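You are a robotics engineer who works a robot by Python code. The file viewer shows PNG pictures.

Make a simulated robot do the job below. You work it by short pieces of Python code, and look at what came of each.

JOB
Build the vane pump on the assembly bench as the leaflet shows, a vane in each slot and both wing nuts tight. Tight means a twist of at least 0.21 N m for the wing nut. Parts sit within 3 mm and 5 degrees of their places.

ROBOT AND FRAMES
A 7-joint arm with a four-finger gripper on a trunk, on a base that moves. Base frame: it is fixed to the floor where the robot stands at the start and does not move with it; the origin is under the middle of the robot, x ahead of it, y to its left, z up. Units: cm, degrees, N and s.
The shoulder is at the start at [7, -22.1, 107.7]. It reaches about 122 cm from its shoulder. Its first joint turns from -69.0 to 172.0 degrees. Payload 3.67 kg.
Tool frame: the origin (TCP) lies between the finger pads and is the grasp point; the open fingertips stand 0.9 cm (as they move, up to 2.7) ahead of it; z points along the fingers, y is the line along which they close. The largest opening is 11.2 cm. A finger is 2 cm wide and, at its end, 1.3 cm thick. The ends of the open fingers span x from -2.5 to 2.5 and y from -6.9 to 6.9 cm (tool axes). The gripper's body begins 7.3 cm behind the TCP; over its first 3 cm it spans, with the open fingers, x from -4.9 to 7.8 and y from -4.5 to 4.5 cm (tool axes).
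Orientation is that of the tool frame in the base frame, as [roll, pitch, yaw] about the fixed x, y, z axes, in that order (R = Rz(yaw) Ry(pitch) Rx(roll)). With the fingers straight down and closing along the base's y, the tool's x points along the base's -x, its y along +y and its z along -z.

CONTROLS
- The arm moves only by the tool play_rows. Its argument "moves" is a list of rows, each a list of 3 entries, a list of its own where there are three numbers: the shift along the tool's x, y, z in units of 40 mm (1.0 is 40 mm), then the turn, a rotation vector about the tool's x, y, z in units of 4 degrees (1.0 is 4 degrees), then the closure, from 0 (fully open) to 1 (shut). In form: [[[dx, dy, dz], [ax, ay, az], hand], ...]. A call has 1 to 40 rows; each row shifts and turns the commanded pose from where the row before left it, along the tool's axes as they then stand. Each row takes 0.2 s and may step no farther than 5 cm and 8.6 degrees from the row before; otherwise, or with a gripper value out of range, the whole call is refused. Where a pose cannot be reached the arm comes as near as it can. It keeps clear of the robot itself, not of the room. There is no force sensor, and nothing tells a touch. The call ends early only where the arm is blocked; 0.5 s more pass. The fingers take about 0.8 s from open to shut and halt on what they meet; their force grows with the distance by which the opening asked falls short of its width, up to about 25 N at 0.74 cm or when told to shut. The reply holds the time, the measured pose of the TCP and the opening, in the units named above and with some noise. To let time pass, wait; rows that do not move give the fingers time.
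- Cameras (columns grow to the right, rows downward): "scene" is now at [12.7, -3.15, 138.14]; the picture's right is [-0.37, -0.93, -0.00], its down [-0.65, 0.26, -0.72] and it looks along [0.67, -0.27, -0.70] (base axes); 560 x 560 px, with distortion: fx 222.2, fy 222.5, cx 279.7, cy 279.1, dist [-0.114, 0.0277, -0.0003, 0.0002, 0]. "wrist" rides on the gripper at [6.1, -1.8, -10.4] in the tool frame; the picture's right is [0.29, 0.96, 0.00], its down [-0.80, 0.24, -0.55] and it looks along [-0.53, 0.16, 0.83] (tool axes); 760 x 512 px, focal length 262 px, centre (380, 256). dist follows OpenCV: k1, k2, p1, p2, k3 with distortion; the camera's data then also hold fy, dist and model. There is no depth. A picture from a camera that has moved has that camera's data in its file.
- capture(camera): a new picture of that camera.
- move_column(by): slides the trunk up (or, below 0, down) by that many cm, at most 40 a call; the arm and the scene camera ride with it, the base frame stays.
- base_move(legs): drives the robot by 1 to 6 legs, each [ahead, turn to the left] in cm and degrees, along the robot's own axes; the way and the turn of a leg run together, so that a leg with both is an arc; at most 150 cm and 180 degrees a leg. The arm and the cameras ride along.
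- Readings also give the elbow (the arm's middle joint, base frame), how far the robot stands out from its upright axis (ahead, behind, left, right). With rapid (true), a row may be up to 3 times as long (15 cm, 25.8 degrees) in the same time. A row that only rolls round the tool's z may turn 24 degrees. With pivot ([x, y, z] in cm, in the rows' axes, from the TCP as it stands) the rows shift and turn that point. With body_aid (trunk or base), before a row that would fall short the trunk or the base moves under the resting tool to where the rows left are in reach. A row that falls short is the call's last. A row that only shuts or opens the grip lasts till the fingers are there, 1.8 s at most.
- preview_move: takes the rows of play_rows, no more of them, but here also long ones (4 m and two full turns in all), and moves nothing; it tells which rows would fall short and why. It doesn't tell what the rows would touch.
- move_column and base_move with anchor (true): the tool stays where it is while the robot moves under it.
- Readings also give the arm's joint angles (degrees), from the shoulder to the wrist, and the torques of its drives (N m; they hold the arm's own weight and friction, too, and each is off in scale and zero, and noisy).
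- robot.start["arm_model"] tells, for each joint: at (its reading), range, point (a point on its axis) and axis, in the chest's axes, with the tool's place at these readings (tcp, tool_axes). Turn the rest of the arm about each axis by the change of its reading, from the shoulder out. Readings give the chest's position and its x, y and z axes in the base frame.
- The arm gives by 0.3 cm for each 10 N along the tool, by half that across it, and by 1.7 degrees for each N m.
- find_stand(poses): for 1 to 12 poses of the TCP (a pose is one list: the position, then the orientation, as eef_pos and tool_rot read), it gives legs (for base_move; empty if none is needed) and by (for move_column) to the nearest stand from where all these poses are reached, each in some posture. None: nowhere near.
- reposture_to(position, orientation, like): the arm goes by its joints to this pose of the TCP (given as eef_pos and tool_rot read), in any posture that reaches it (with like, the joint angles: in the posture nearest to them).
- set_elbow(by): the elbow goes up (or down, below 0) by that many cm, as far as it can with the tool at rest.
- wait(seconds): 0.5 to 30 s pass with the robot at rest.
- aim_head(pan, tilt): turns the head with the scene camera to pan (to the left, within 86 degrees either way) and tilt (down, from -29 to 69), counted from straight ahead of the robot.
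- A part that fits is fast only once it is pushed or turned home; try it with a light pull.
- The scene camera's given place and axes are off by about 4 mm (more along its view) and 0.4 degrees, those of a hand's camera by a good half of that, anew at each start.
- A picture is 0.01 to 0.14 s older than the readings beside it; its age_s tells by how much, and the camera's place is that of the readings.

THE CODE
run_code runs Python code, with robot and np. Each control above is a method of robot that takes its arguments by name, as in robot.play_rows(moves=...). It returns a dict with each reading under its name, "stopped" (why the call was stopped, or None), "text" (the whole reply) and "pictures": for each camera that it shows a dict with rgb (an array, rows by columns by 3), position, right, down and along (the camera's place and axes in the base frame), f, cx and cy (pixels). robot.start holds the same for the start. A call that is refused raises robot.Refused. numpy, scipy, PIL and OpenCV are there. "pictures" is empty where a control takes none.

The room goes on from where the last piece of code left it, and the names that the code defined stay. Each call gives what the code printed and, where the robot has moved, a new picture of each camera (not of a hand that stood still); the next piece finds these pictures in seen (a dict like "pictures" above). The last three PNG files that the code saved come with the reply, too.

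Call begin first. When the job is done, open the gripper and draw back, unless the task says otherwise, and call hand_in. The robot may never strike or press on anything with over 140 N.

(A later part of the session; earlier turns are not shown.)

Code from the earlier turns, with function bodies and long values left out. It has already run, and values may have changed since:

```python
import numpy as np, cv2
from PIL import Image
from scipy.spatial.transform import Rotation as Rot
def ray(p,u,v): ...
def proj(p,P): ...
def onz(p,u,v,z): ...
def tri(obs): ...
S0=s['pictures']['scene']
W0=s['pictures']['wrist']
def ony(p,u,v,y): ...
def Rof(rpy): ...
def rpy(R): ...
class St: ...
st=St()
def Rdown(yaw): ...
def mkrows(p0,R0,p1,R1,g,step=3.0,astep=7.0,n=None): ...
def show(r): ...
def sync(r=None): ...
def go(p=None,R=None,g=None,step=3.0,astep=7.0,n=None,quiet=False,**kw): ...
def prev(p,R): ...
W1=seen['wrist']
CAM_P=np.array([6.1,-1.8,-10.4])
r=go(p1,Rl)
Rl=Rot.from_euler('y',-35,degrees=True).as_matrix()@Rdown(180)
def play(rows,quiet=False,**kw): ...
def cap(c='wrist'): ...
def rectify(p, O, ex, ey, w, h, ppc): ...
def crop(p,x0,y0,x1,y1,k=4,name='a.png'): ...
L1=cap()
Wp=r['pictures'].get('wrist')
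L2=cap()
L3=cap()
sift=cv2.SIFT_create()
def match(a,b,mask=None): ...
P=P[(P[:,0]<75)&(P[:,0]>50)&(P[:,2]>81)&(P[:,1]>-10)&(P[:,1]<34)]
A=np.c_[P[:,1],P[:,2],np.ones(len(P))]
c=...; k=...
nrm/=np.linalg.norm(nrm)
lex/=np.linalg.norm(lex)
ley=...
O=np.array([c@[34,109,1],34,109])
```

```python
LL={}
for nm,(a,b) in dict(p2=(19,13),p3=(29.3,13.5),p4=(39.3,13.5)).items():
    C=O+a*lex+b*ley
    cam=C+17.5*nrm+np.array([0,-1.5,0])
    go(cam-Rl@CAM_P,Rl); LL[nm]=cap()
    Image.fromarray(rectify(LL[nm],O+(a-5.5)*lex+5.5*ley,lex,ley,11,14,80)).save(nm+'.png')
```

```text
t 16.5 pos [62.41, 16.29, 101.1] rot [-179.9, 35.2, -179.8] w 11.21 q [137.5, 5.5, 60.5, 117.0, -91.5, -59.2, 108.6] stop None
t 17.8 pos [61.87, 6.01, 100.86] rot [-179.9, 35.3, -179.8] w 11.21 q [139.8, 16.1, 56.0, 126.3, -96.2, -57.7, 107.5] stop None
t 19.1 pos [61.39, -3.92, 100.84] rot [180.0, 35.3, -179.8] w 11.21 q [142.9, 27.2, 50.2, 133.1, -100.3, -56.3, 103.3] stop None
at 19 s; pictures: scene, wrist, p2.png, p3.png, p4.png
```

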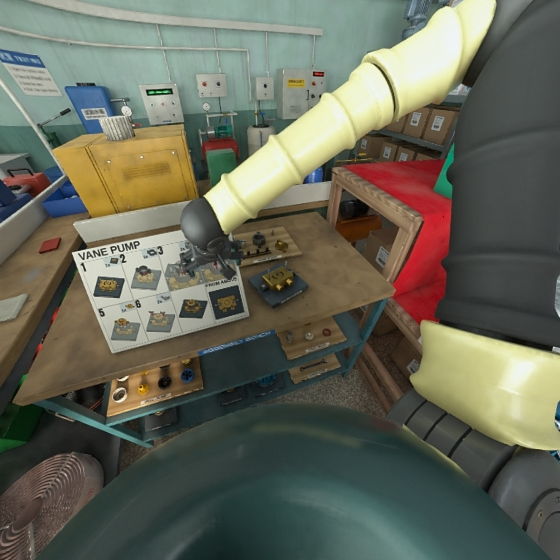

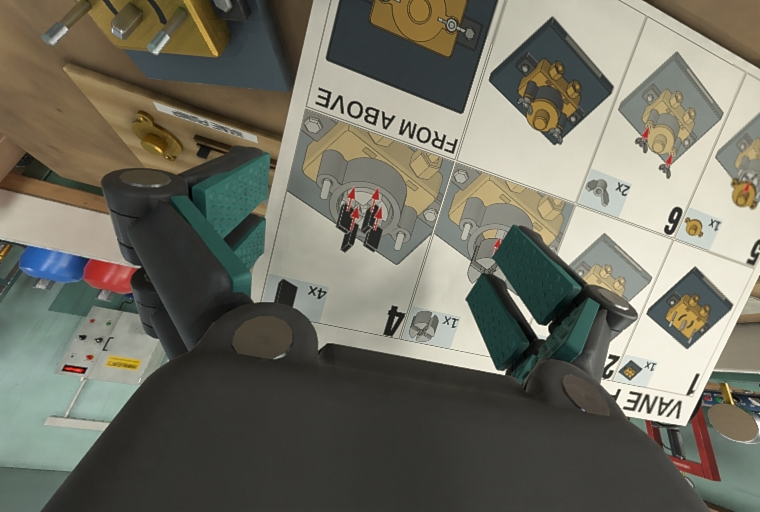

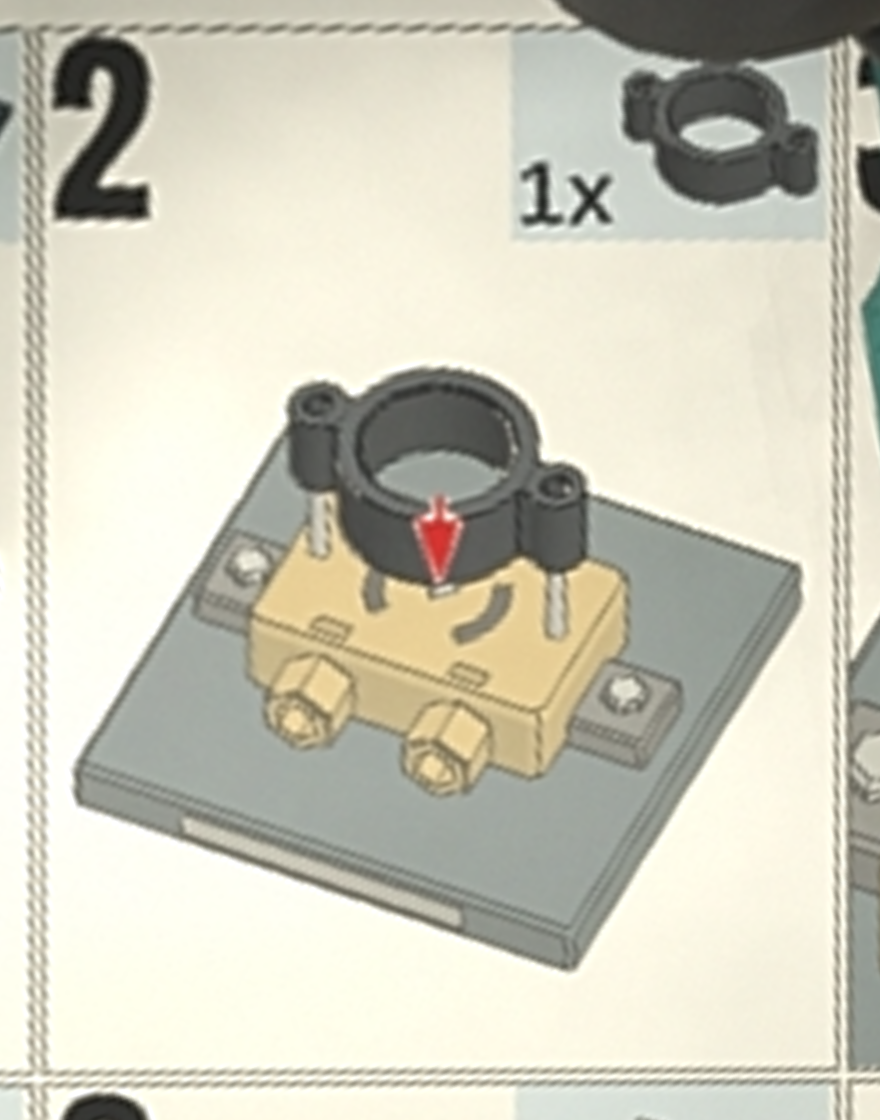

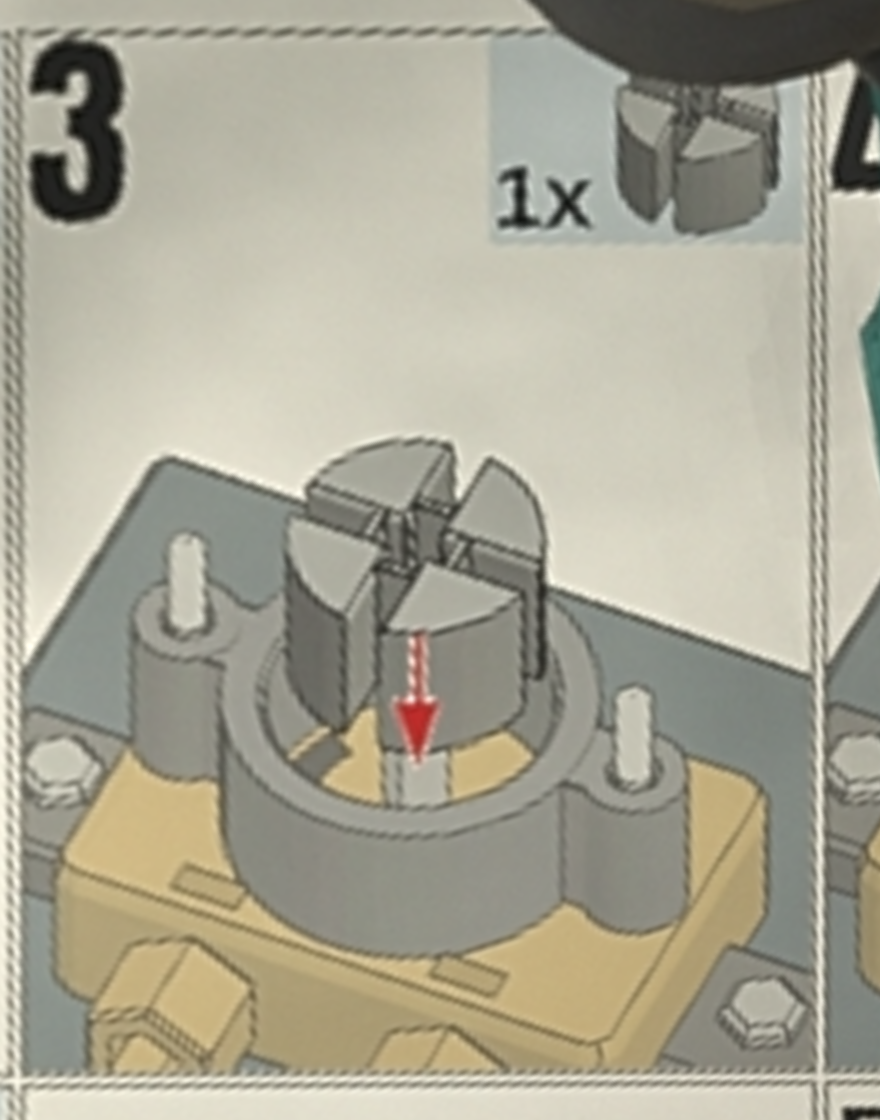

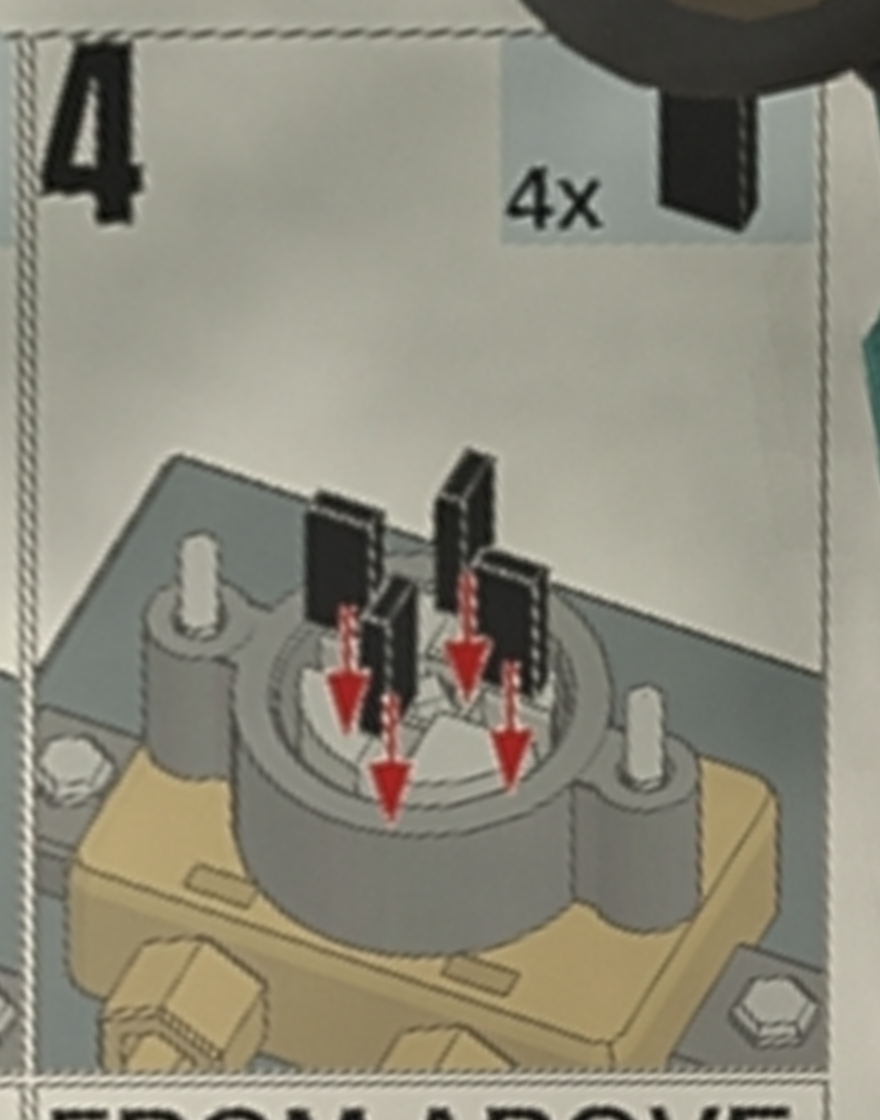

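```python
Image.fromarray(rectify(L1,O+23*lex+18*ley,lex,ley,22,15,60)).save('a.png')
Image.fromarray(rectify(LL['p2'],O+3*lex+18*ley,lex,ley,22,15,60)).save('b.png')
go([58,-8,105],Rl)
prev([66,-28,104],Rdown(180))
go([60,-22,105],Rot.from_euler('y',-15,degrees=True).as_matrix()@Rdown(180))
go([68,-26,96],Rdown(180))
```

```text
t 20.1 pos [57.98, -7.82, 104.94] rot [180.0, 35.3, -179.8] w 11.21 q [149.2, 33.6, 50.2, 137.3, -95.1, -58.0, 98.0] stop None
every row is in reach
t 21.6 pos [59.75, -21.84, 104.55] rot [179.9, 15.3, -179.7] w 11.21 q [149.9, 49.8, 43.8, 128.2, -72.8, -66.9, 63.2] stop None
t 23.1 pos [68.13, -25.94, 95.76] rot [-179.9, 0.2, -179.9] w 11.21 q [135.8, 46.0, 42.4, 112.0, -65.1, -70.0, 48.5] stop None
at 23 s; pictures: scene, wrist, a.png, b.png
```

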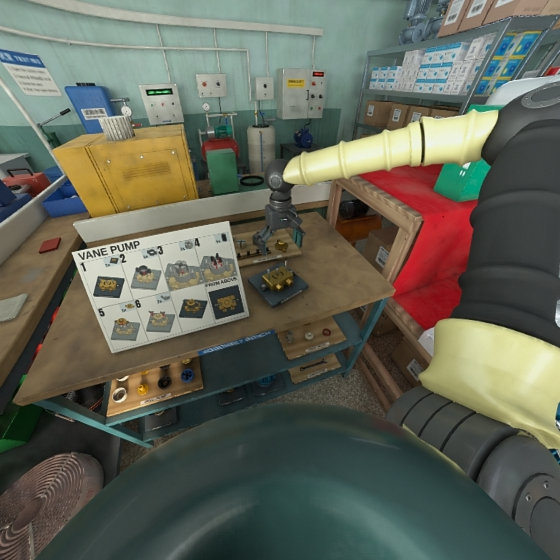

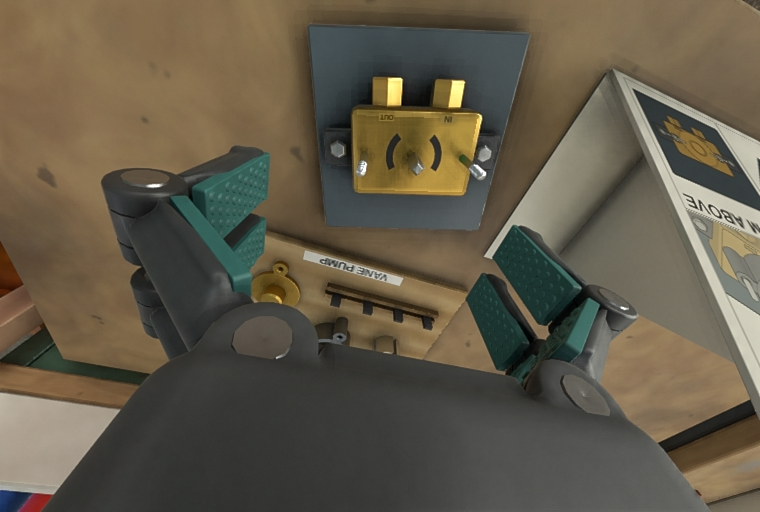

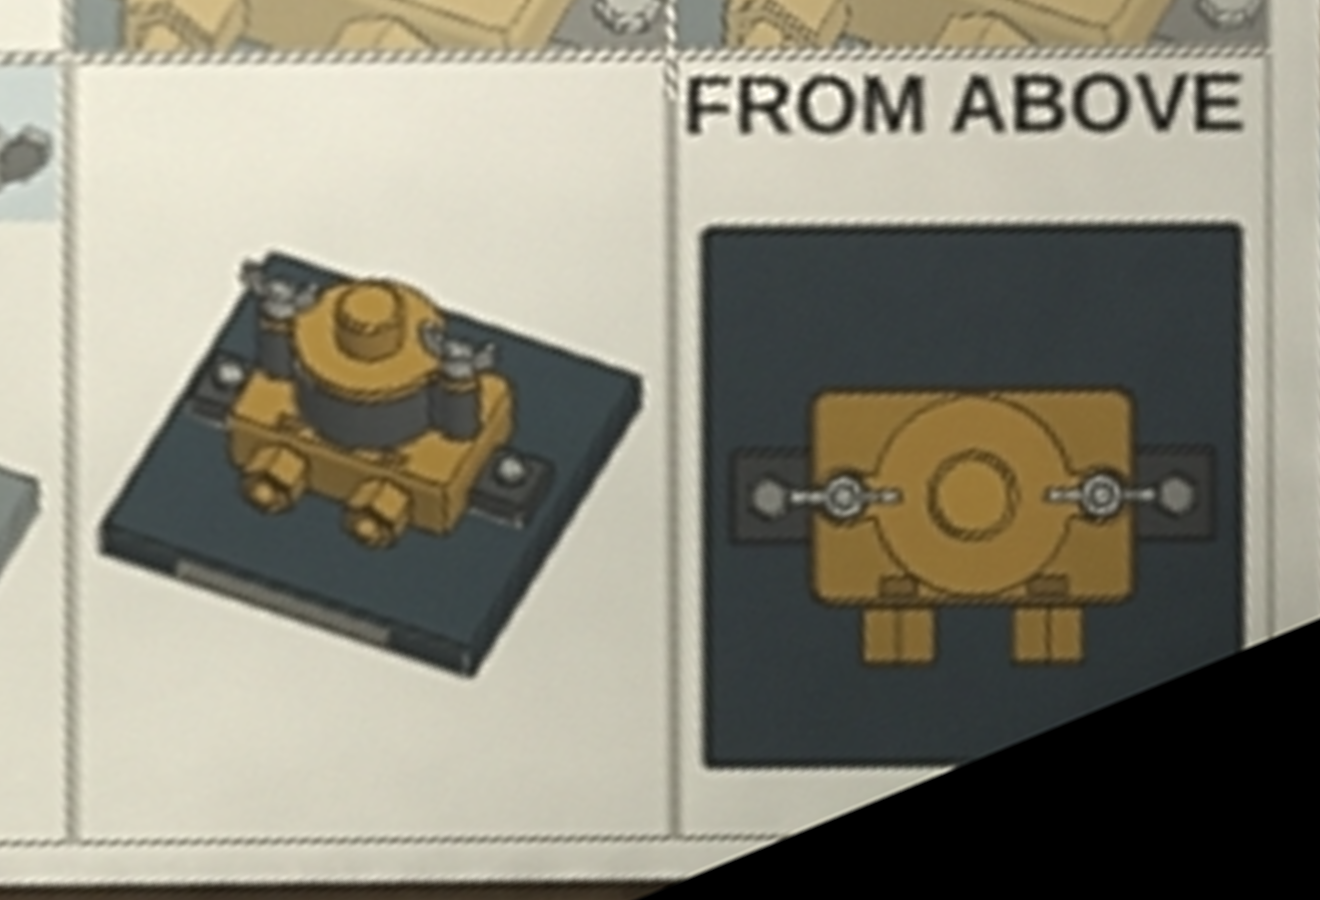

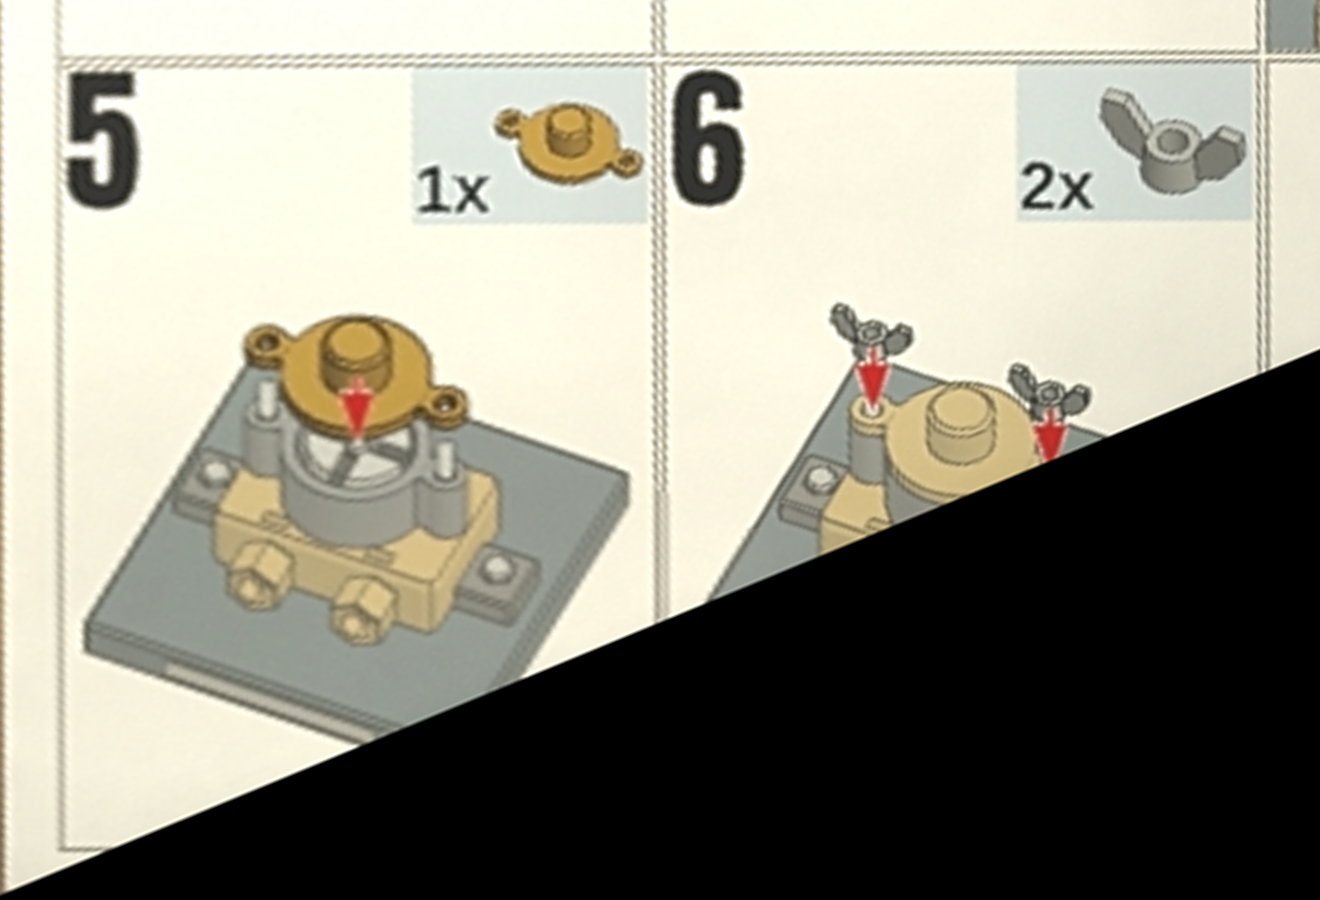

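```python
print(st.p,rpy(st.R))
for i in range(6):
    r=robot.capture(camera='wrist');p=r['pictures']['wrist']
    print(r.keys() if i==0 else '',p['position'],p['along'],r.get('eef_pos'),r.get('tool_rot'))
for i in range(4):
    r=robot.wait(seconds=0.5);show(r)
for i in range(3):
    r=go(n=1)
```

```text
[ 68. -26.  96.] [180.   0. 180.]
dict_keys(['stopped', 'text', 'taken', 'pictures']) [ 62.17 -27.72 106.23] [ 0.533  0.161 -0.831] None None
 [ 62.17 -27.72 106.23] [ 0.533  0.161 -0.831] None None
 [ 62.17 -27.72 106.23] [ 0.533  0.161 -0.831] None None
 [ 62.17 -27.72 106.23] [ 0.533  0.161 -0.831] None None
 [ 62.17 -27.72 106.23] [ 0.533  0.161 -0.831] None None
 [ 62.17 -27.72 106.23] [ 0.533  0.161 -0.831] None None
t 23.6 pos [68.15, -25.95, 95.74] rot [-179.9, 0.3, -179.9] w 11.21 q [135.8, 46.0, 42.4, 112.1, -65.2, -70.0, 48.5] stop None
t 24.1 pos [68.14, -25.97, 95.74] rot [-179.9, 0.3, -179.9] w 11.21 q [135.8, 46.0, 42.4, 112.1, -65.2, -70.0, 48.5] stop None
t 24.6 pos [68.14, -25.98, 95.73] rot [-179.9, 0.3, -179.9] w 11.21 q [135.8, 46.0, 42.4, 112.1, -65.2, -70.0, 48.5] stop None
t 25.1 pos [68.14, -25.97, 95.73] rot [-179.9, 0.3, -179.9] w 11.21 q [135.8, 46.0, 42.4, 112.1, -65.2, -70.0, 48.5] stop None
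t 25.4 pos [68.14, -25.97, 95.73] rot [-179.9, 0.3, -179.9] w 11.21 q [135.8, 46.0, 42.4, 112.1, -65.2, -70.0, 48.5] stop None
t 25.7 pos [68.15, -25.97, 95.73] rot [-179.9, 0.3, -179.9] w 11.21 q [135.8, 46.0, 42.4, 112.1, -65.2, -70.0, 48.5] stop None
t 26.0 pos [68.15, -25.97, 95.73] rot [-179.9, 0.3, -179.9] w 11.21 q [135.8, 46.0, 42.4, 112.1, -65.2, -70.0, 48.5] stop None
at 26 s; pictures: scene, wrist
```

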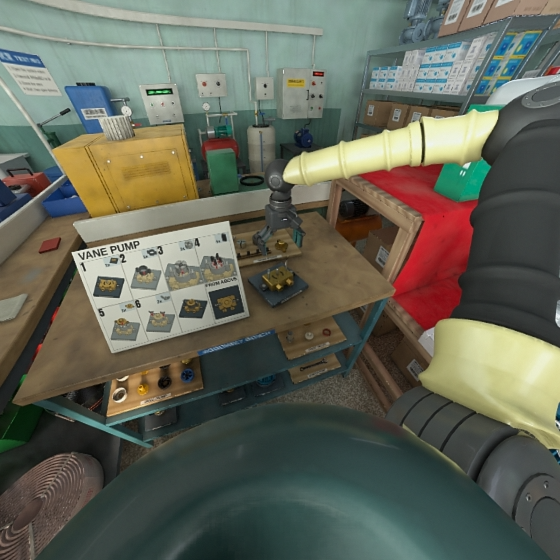

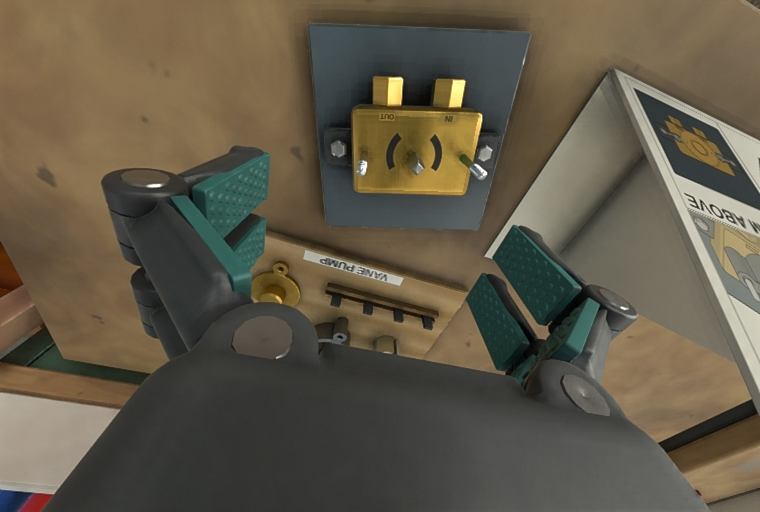

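```python
def meas(r=None):
    r=r or st.last
    return np.array(r['eef_pos'],float),Rof(r['tool_rot'])
def goto(p,R=None,g=None,tol=0.04,atol=0.15,it=3,quiet=False,**kw):
    p=np.array(p,float); R=st.R.copy() if R is None else R
    go(p,R,g,quiet=True,**kw)
    for i in range(it):
        pm,Rm=meas()
        e=np.linalg.norm(pm-p); ea=np.degrees(Rot.from_matrix(Rm.T@R).magnitude())
        if e<tol and ea<atol: break
        sync(); go(p,R,quiet=True)
    if not quiet: show(st.last)
    return st.last
def cap(c='wrist'):
    r=robot.capture(camera=c); p=r['pictures'][c]
    p['pos']=np.array(st.last['eef_pos'],float); p['rot']=st.last['tool_rot']; return p
W2=cap()
print(tri([(W1,412,96),(W2,362,168)]),tri([(W1,528,98),(W2,480,173)]),tri([(W1,461,99),(W2,417,166)]))
print(tri([(W1,379,91),(W2,338,149)]))
V=[]
for yaw in (180,135,90,225,270):
    R=Rdown(yaw)
    goto([68.5,-27,93.5],R,it=2); V.append(cap())
Image.fromarray(np.vstack([np.hstack([V[0]['rgb'],V[1]['rgb']]),np.hstack([V[2]['rgb'],V[3]['rgb']])])).save('a.png')
```

```text
(array([ 67.09 , -27.574,  88.726]), [array([0.5, 0.5]), array([-0.5, -0.4])]) (array([ 65.047, -20.322,  89.132]), [array([2.1, 1. ]), array([-2. , -1.1])]) (array([ 66.281, -23.884,  86.962]), [array([1.3, 1. ]), array([-1.3, -1. ])])
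(array([ 67.557, -29.724,  83.932]), [array([0.3, 0.3]), array([-0.2, -0.3])])
t 28.2 pos [68.38, -26.91, 93.6] rot [-180.0, 0.3, 179.6] w 11.21 q [134.8, 46.3, 40.7, 112.1, -66.5, -68.0, 48.4] stop None
t 31.7 pos [68.38, -27.21, 93.63] rot [179.9, 0.2, 135.0] w 11.21 q [138.4, 43.5, 35.3, 112.0, -63.0, -64.4, 90.8] stop None
t 34.4 pos [68.58, -27.0, 93.6] rot [-180.0, -0.2, 89.9] w 11.21 q [142.0, 38.6, 28.5, 111.8, -57.5, -59.0, 132.4] stop None
t 39.9 pos [68.36, -26.91, 93.32] rot [179.9, -0.3, -135.3] w 11.21 q [130.9, 48.7, 46.1, 111.9, -69.0, -71.9, 4.9] stop None
t 42.9 pos [68.65, -26.93, 93.65] rot [-179.7, 0.1, -89.7] w 11.21 q [127.7, 50.8, 50.9, 111.8, -71.4, -74.4, -39.8] stop None
at 43 s; pictures: scene, wrist, a.png
```

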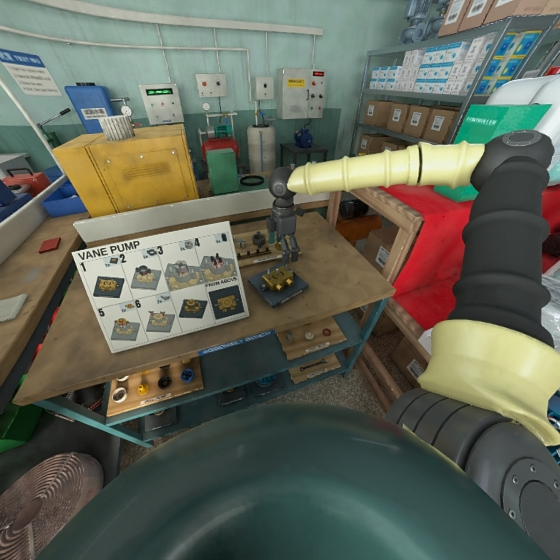

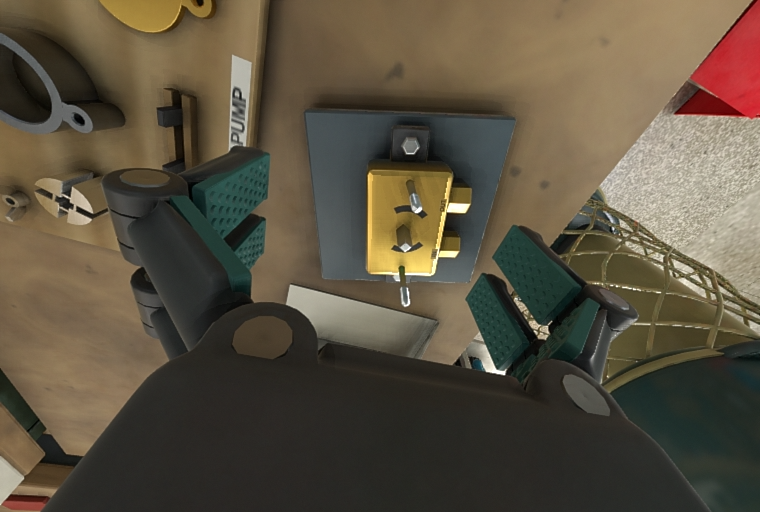

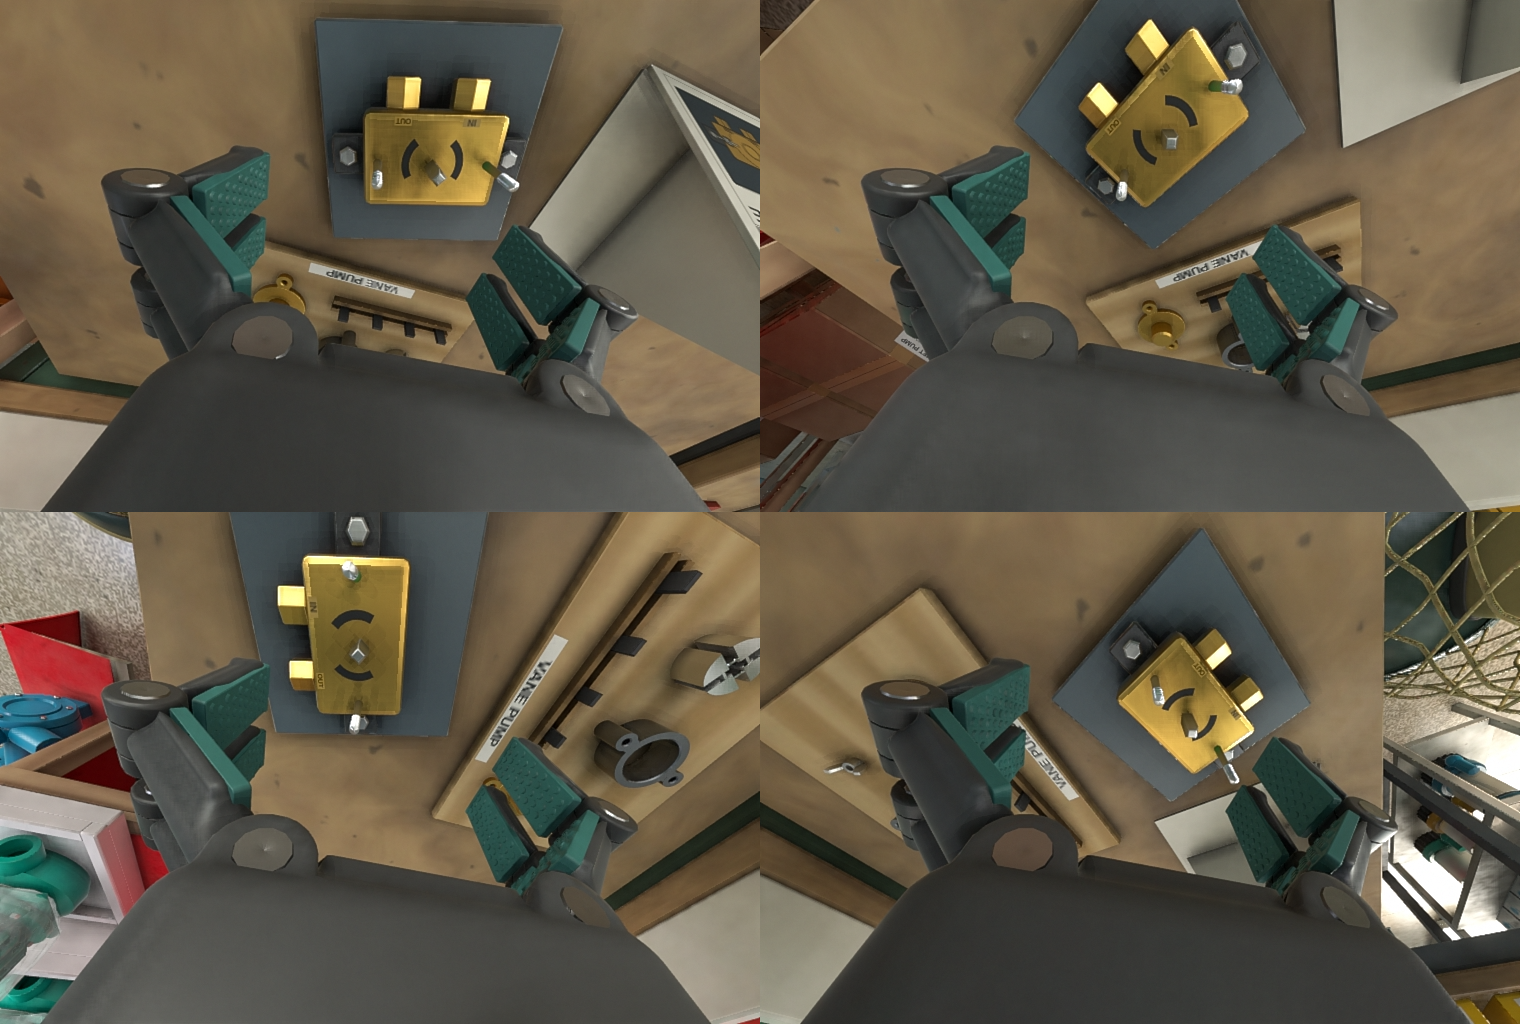

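```python
goto([68.5,-27,95],Rdown(195),it=0)
sync()
p0=st.p.copy()
for ax in range(3):
    out=[]
    for d in [0.1,0.2,0.3,0.4,0.5,0.4,0.3,0.2,0.1,0,-0.1,0]:
        q=p0.copy();q[ax]+=d
        r=go(q,quiet=True); out.append(np.r_[d,np.array(r['eef_pos'])-p0,r['tool_rot'],r['t']])
    print(np.array(out))
```

```text
t 45.4 pos [68.61, -26.97, 95.19] rot [179.7, 0.4, -164.9] w 11.21 q [134.5, 47.5, 43.3, 111.4, -66.3, -70.5, 32.8] stop None
[[   0.1     0.06   -0.06   -0.02  179.7     0.4  -164.7    46.  ]
 [   0.2     0.26   -0.15   -0.02  179.7     0.4  -164.6    46.5 ]
 [   0.3     0.37   -0.06    0.1   179.7     0.4  -164.6    47.  ]
 [   0.4     0.49   -0.18    0.04  179.7     0.4  -164.6    47.5 ]
 [   0.5     0.59    0.03    0.02  179.7     0.4  -164.6    48.  ]
 [   0.4     0.38   -0.08   -0.06  179.8     0.3  -164.7    48.7 ]
 [   0.3     0.2    -0.18   -0.1   179.6     0.4  -164.7    49.3 ]
 [   0.2     0.13   -0.25   -0.06  179.6     0.4  -164.7    49.7 ]
 [   0.1     0.11   -0.23   -0.03  179.6     0.4  -164.7    50.1 ]
 [   0.     -0.07   -0.21   -0.01  179.6     0.4  -164.7    50.8 ]
 [  -0.1    -0.12   -0.13    0.06  179.6     0.4  -164.7    51.4 ]
 [   0.     -0.07   -0.08    0.02  179.8     0.3  -164.6    52.  ]]
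[[   0.1    -0.03    0.06    0.1   179.6     0.4  -164.7    52.8 ]
 [   0.2     0.09    0.1    -0.02  179.6     0.4  -164.7    53.5 ]
 [   0.3     0.02    0.35    0.04  179.6     0.4  -164.7    53.8 ]
 [   0.4     0.16    0.28   -0.01  179.6     0.4  -164.7    54.5 ]
 [   0.5     0.07    0.63   -0.08  179.7     0.4  -164.7    55.  ]
 [   0.4     0.15    0.35   -0.16  179.6     0.4  -164.7    55.4 ]
 [   0.3     0.03    0.33   -0.06  179.6     0.4  -164.7    55.9 ]
 [   0.2     0.01    0.1    -0.1   179.6     0.4  -164.7    56.5 ]
 [   0.1    -0.11   -0.01   -0.05  179.6     0.4  -164.7    57.  ]
 [   0.     -0.08   -0.04   -0.09  179.6     0.4  -164.7    57.6 ]
 [  -0.1    -0.04   -0.32   -0.04  179.6     0.4  -164.7    58.2 ]
 [   0.     -0.04   -0.08   -0.04  179.6     0.4  -164.7    58.8 ]]
[[   0.1    -0.04   -0.08    0.02  179.6     0.4  -164.7    59.3 ]
 [   0.2    -0.12   -0.18    0.14  179.6     0.4  -164.7    59.9 ]
 [   0.3    -0.01   -0.2     0.22  179.6     0.4  -164.7    60.3 ]
 [   0.4     0.03   -0.18    0.42  179.6     0.4  -164.7    61.  ]
 [   0.5     0.02   -0.14    0.47  179.6     0.4  -164.7    61.7 ]
 [   0.4     0.02   -0.13    0.48  179.6     0.4  -164.7    62.  ]
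 [   0.3     0.15   -0.11    0.28  179.7     0.4  -164.7    62.5 ]
 [   0.2     0.     -0.09    0.22  179.7     0.4  -164.7    62.8 ]
 [   0.1    -0.04    0.04    0.06  179.7     0.4  -164.7    63.3 ]
 [   0.      0.08   -0.21   -0.01  179.7     0.4  -164.7    63.7 ]
 [  -0.1     0.09    0.     -0.26  179.7     0.4  -164.7    64.4 ]
 [   0.     -0.06   -0.01   -0.07  179.7     0.4  -164.7    64.8 ]]
at 65 s; pictures: scene, wrist
```

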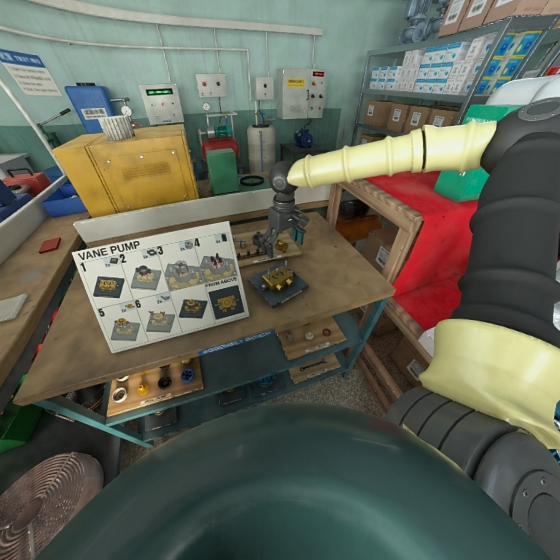

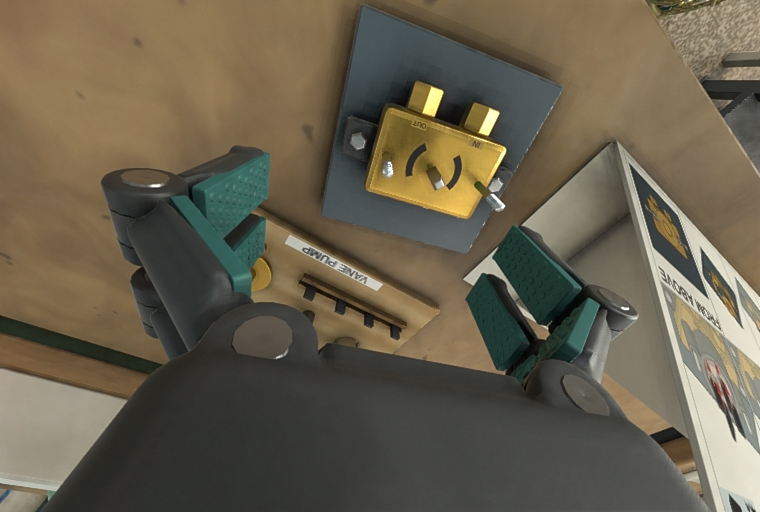

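```python
def topview(p,cx,cy,z,w,h,ppc):
    # picture up = +x, picture right = -y
    return rectify(p,[cx+h/2,cy+w/2,z],[0,-1,0],[-1,0,0],w,h,ppc)
def gray(a): return cv2.cvtColor(a,cv2.COLOR_RGB2GRAY).astype(np.float32)
T=[]
for d in [0,0.1,0.2,0.3,0.4,0.3,0.2,0.1,0,0,-0.1,0]:
    q=p0.copy();q[1]+=d
    r=go(q,quiet=True);c=cap();c['d']=d;c['q']=r['joint angles'];c['chest']=r['chest position'];T.append(c)
ref=gray(topview(T[0],66.3,-24,83.9,9,6,40))
for c in T:
    c2=dict(T[0]);c2['rgb']=c['rgb']
    w=np.eye(2,3,dtype=np.float32)
    cc,w=cv2.findTransformECC(ref,gray(topview(c2,66.3,-24,83.9,9,6,40)),w,cv2.MOTION_TRANSLATION,(3,100,1e-6),None,5)
    print(c['d'],'img dx,dy',np.array([w[1,2],w[0,2]])/40,'cam',c['position']-T[0]['position'],'tcp',c['pos']-T[0]['pos'],'chest',c['chest'],c['along'],c['right'])
```

```text
0 img dx,dy [-0. -0.] cam [0. 0. 0.] tcp [0. 0. 0.] chest [-0.02, -0.05, 107.77] [ 0.473  0.3   -0.828] [-0.531  0.847  0.003]
0.1 img dx,dy [0.   0.13] cam [0.17 0.25 0.06] tcp [-0.01  0.04  0.09] chest [-0.03, -0.05, 107.77] [ 0.474  0.299 -0.828] [-0.531  0.848  0.003]
0.2 img dx,dy [-0.002  0.317] cam [ 0.09  0.39 -0.01] tcp [0.05 0.24 0.06] chest [-0.02, -0.04, 107.77] [ 0.471  0.298 -0.83 ] [-0.53   0.848  0.003]
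0.3 img dx,dy [-0.048  0.389] cam [ 0.02  0.37 -0.08] tcp [0.09 0.31 0.02] chest [-0.03, -0.05, 107.77] [ 0.475  0.298 -0.828] [-0.531  0.847  0.001]
0.4 img dx,dy [0.02  0.454] cam [0.03 0.4  0.05] tcp [0.   0.37 0.1 ] chest [-0.02, -0.05, 107.77] [ 0.473  0.298 -0.829] [-0.531  0.848  0.002]
0.3 img dx,dy [0.022 0.447] cam [0.03 0.39 0.04] tcp [0.   0.36 0.09] chest [-0.03, -0.06, 107.77] [ 0.473  0.298 -0.829] [-0.531  0.848  0.002]
0.2 img dx,dy [0.035 0.39 ] cam [0.05 0.35 0.  ] tcp [0.06 0.25 0.02] chest [-0.03, -0.05, 107.77] [ 0.473  0.298 -0.829] [-0.531  0.848  0.002]
0.1 img dx,dy [0.031 0.224] cam [0.11 0.3  0.06] tcp [-0.01  0.07  0.04] chest [-0.04, -0.07, 107.77] [ 0.473  0.301 -0.828] [-0.532  0.847  0.005]
0 img dx,dy [0.025 0.039] cam [ 0.04  0.04 -0.18] tcp [ 0.01 -0.06  0.05] chest [-0.03, -0.07, 107.77] [ 0.474  0.299 -0.829] [-0.531  0.847  0.002]
0 img dx,dy [0.022 0.055] cam [ 0.04  0.07 -0.16] tcp [ 0.01 -0.03  0.05] chest [-0.03, -0.05, 107.77] [ 0.474  0.299 -0.829] [-0.531  0.847  0.002]
-0.1 img dx,dy [ 0.018 -0.091] cam [-0.04 -0.15  0.02] tcp [ 0.07 -0.25  0.  ] chest [-0.04, -0.06, 107.77] [ 0.473  0.3   -0.828] [-0.532  0.847  0.003]
0 img dx,dy [ 0.019 -0.093] cam [-0.03 -0.13  0.02] tcp [ 0.07 -0.24 -0.01] chest [-0.03, -0.05, 107.77] [ 0.473  0.299 -0.829] [-0.532  0.847  0.003]
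at 70 s; pictures: scene, wrist
```

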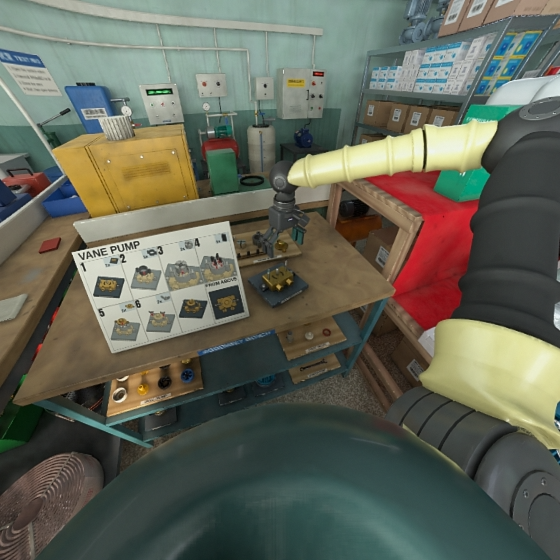

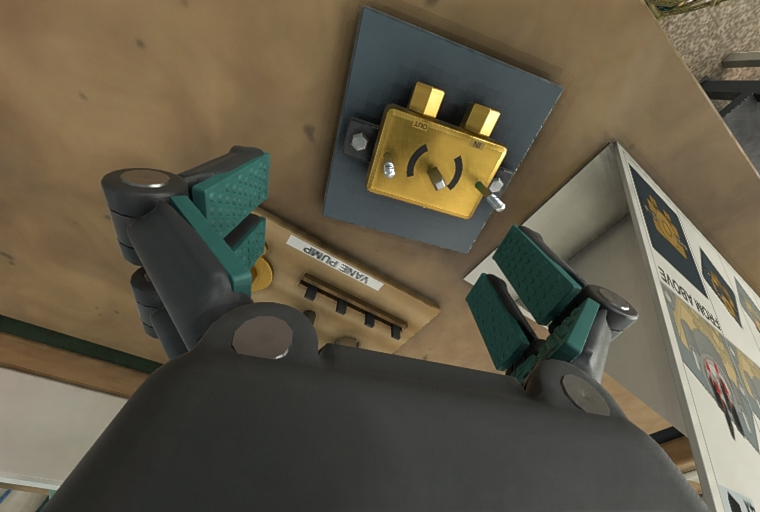

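```python
VT=[]
goto([76,-27,97],Rdown(180),it=0)
for p,yaw in [([86,-27,94],180),([93,-26,92],180),([92,-35,91],180),([90,-19,91],180)]:
    goto(p,Rdown(yaw),it=0); VT.append(cap())
Image.fromarray(np.vstack([np.hstack([VT[0]['rgb'],VT[1]['rgb']]),np.hstack([VT[2]['rgb'],VT[3]['rgb']])])).save('a.png')
Image.fromarray(topview(VT[1],90,-26,80,34,24,40)).save('b.png')
```

```text
t 71.0 pos [75.95, -27.27, 97.1] rot [180.0, 0.0, 180.0] w 11.21 q [131.6, 41.8, 43.9, 99.7, -61.7, -71.9, 40.8] stop None
t 72.3 pos [85.98, -27.02, 94.1] rot [180.0, 0.0, -179.9] w 11.21 q [122.7, 34.7, 45.9, 83.4, -59.4, -71.9, 33.1] stop None
t 73.3 pos [93.12, -25.99, 91.95] rot [179.9, 0.0, 180.0] w 11.21 q [115.9, 28.6, 48.0, 69.3, -57.3, -73.7, 27.3] stop None
t 74.6 pos [91.9, -34.91, 91.11] rot [-180.0, 0.1, -179.9] w 11.21 q [116.3, 35.0, 46.5, 70.2, -59.4, -73.4, 22.3] stop None
t 76.4 pos [89.89, -18.9, 91.07] rot [-179.9, 0.1, -179.9] w 11.21 q [117.4, 26.2, 47.8, 76.4, -57.6, -70.3, 35.2] stop None
at 76 s; pictures: scene, wrist, a.png, b.png
```

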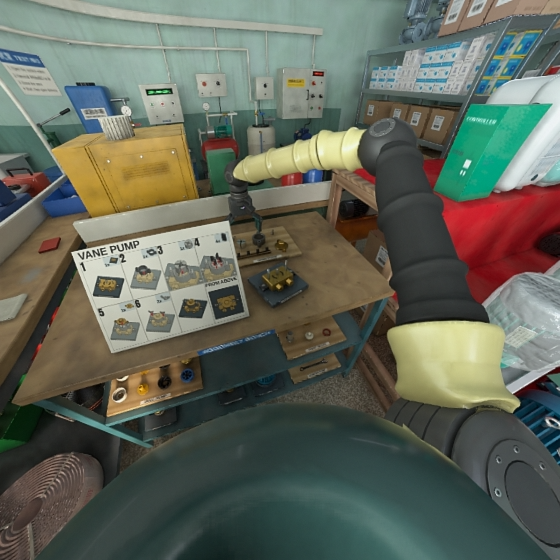

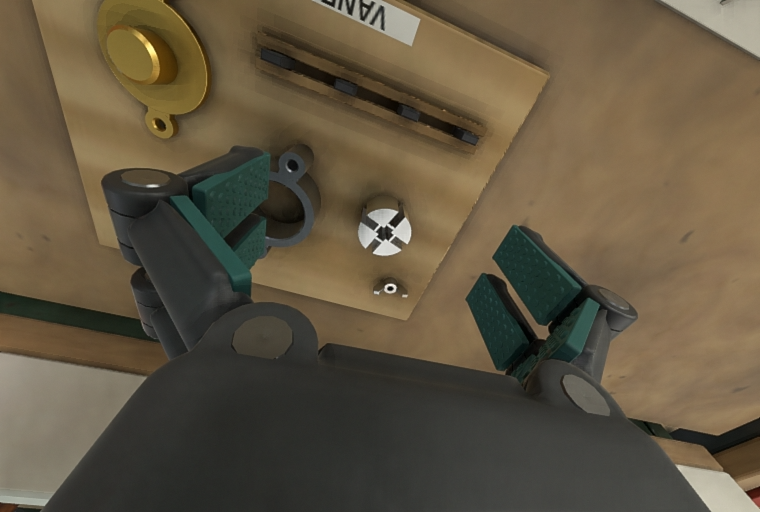

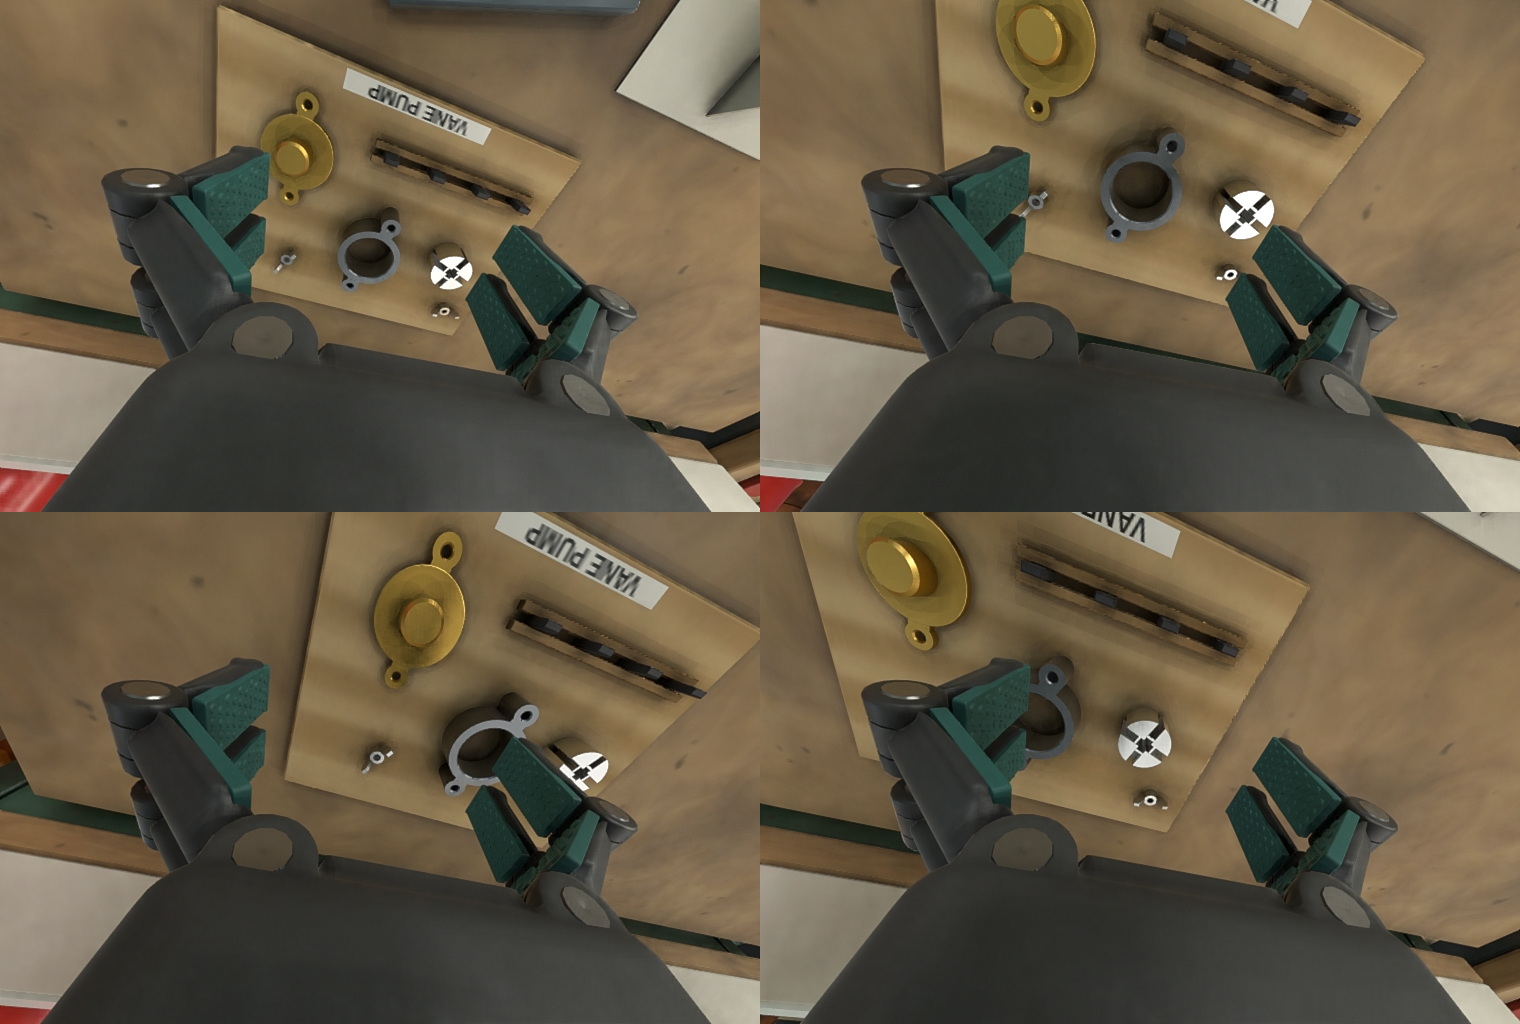

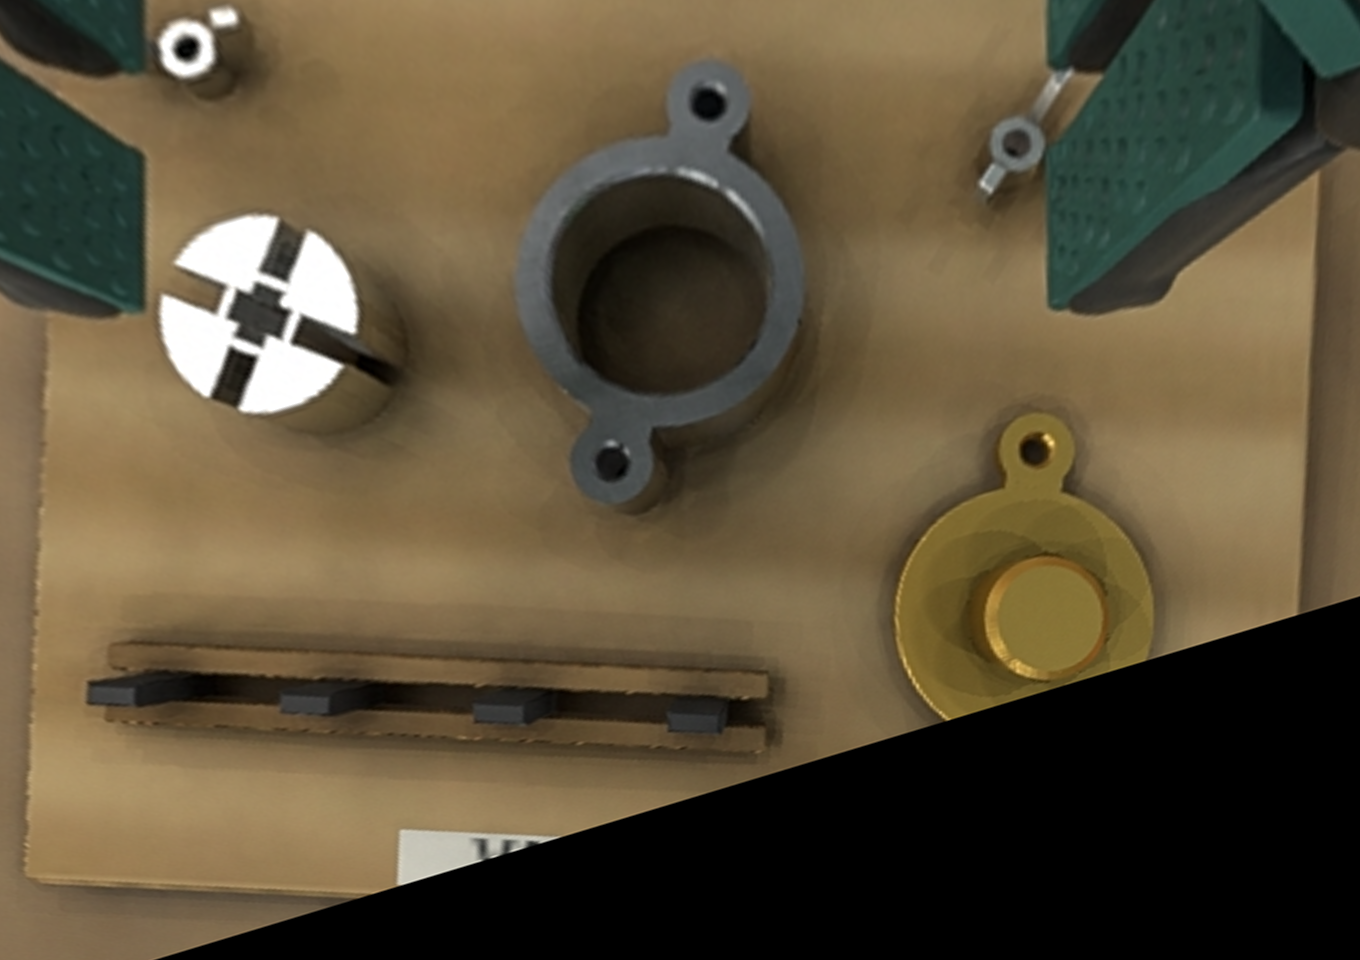

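```python
for p,yaw in [([88,-24,92],135),([86,-27,92],90),([86,-27,92],45),([84,-27,94],0),([76,-28,96],20),([70,-27,96],45),([68,-25,96],110),([67,-24,94],165),([66,-24,94],195),([68,-24,96],240)]:
    prev(p,Rdown(yaw))
    goto(p,Rdown(yaw),it=0); VT.append(cap())
Image.fromarray(np.vstack([np.hstack([VT[4]['rgb'],VT[5]['rgb']]),np.hstack([VT[6]['rgb'],VT[7]['rgb']])])).save('a.png')
```

```text
every row is in reach
t 78.2 pos [88.08, -24.18, 91.86] rot [-179.8, 0.3, 135.0] w 11.21 q [122.8, 28.3, 40.0, 80.3, -53.5, -67.1, 76.3] stop None
every row is in reach
t 80.0 pos [86.0, -27.02, 92.1] rot [179.9, -0.1, 90.1] w 11.21 q [128.2, 27.5, 31.1, 83.7, -47.2, -62.3, 117.1] stop None
every row is in reach
t 81.9 pos [86.08, -26.98, 91.97] rot [-180.0, 0.0, 45.0] w 11.21 q [130.9, 22.3, 22.9, 83.7, -38.1, -58.0, 156.9] stop None
every row is in reach
t 83.7 pos [83.99, -27.09, 93.99] rot [-179.7, 0.3, 0.0] w 11.21 q [137.5, -0.2, -5.8, 86.8, 5.4, -51.2, 172.5] stop None
every row is in reach
t 84.7 pos [76.09, -28.12, 96.2] rot [179.9, 0.2, 20.1] w 11.21 q [145.6, -2.3, -8.8, 99.6, 9.2, -46.9, 147.6] stop None
every row is in reach
t 85.9 pos [70.14, -27.18, 96.14] rot [-179.9, 0.0, 45.2] w 11.21 q [151.1, 1.6, -4.4, 108.8, 1.0, -42.3, 129.5] stop None
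every row is in reach
t 88.4 pos [67.98, -25.05, 95.91] rot [-179.8, 0.0, 110.2] w 11.21 q [152.2, 13.5, 7.0, 112.1, -22.6, -43.4, 86.7] stop None
every row is in reach
t 90.4 pos [67.04, -24.05, 93.99] rot [-179.7, 0.1, 165.3] w 11.21 q [148.9, 24.1, 16.6, 114.2, -41.6, -47.2, 48.6] stop None
every row is in reach
t 91.7 pos [66.07, -24.1, 94.08] rot [-179.9, 0.0, -164.9] w 11.21 q [147.5, 29.9, 21.4, 115.5, -49.1, -51.2, 25.0] stop None
every row is in reach
t 93.6 pos [68.03, -23.98, 96.06] rot [180.0, -0.1, -119.6] w 11.21 q [142.9, 36.7, 31.1, 112.1, -55.7, -60.7, -16.1] stop None
at 94 s; pictures: scene, wrist, a.png
```

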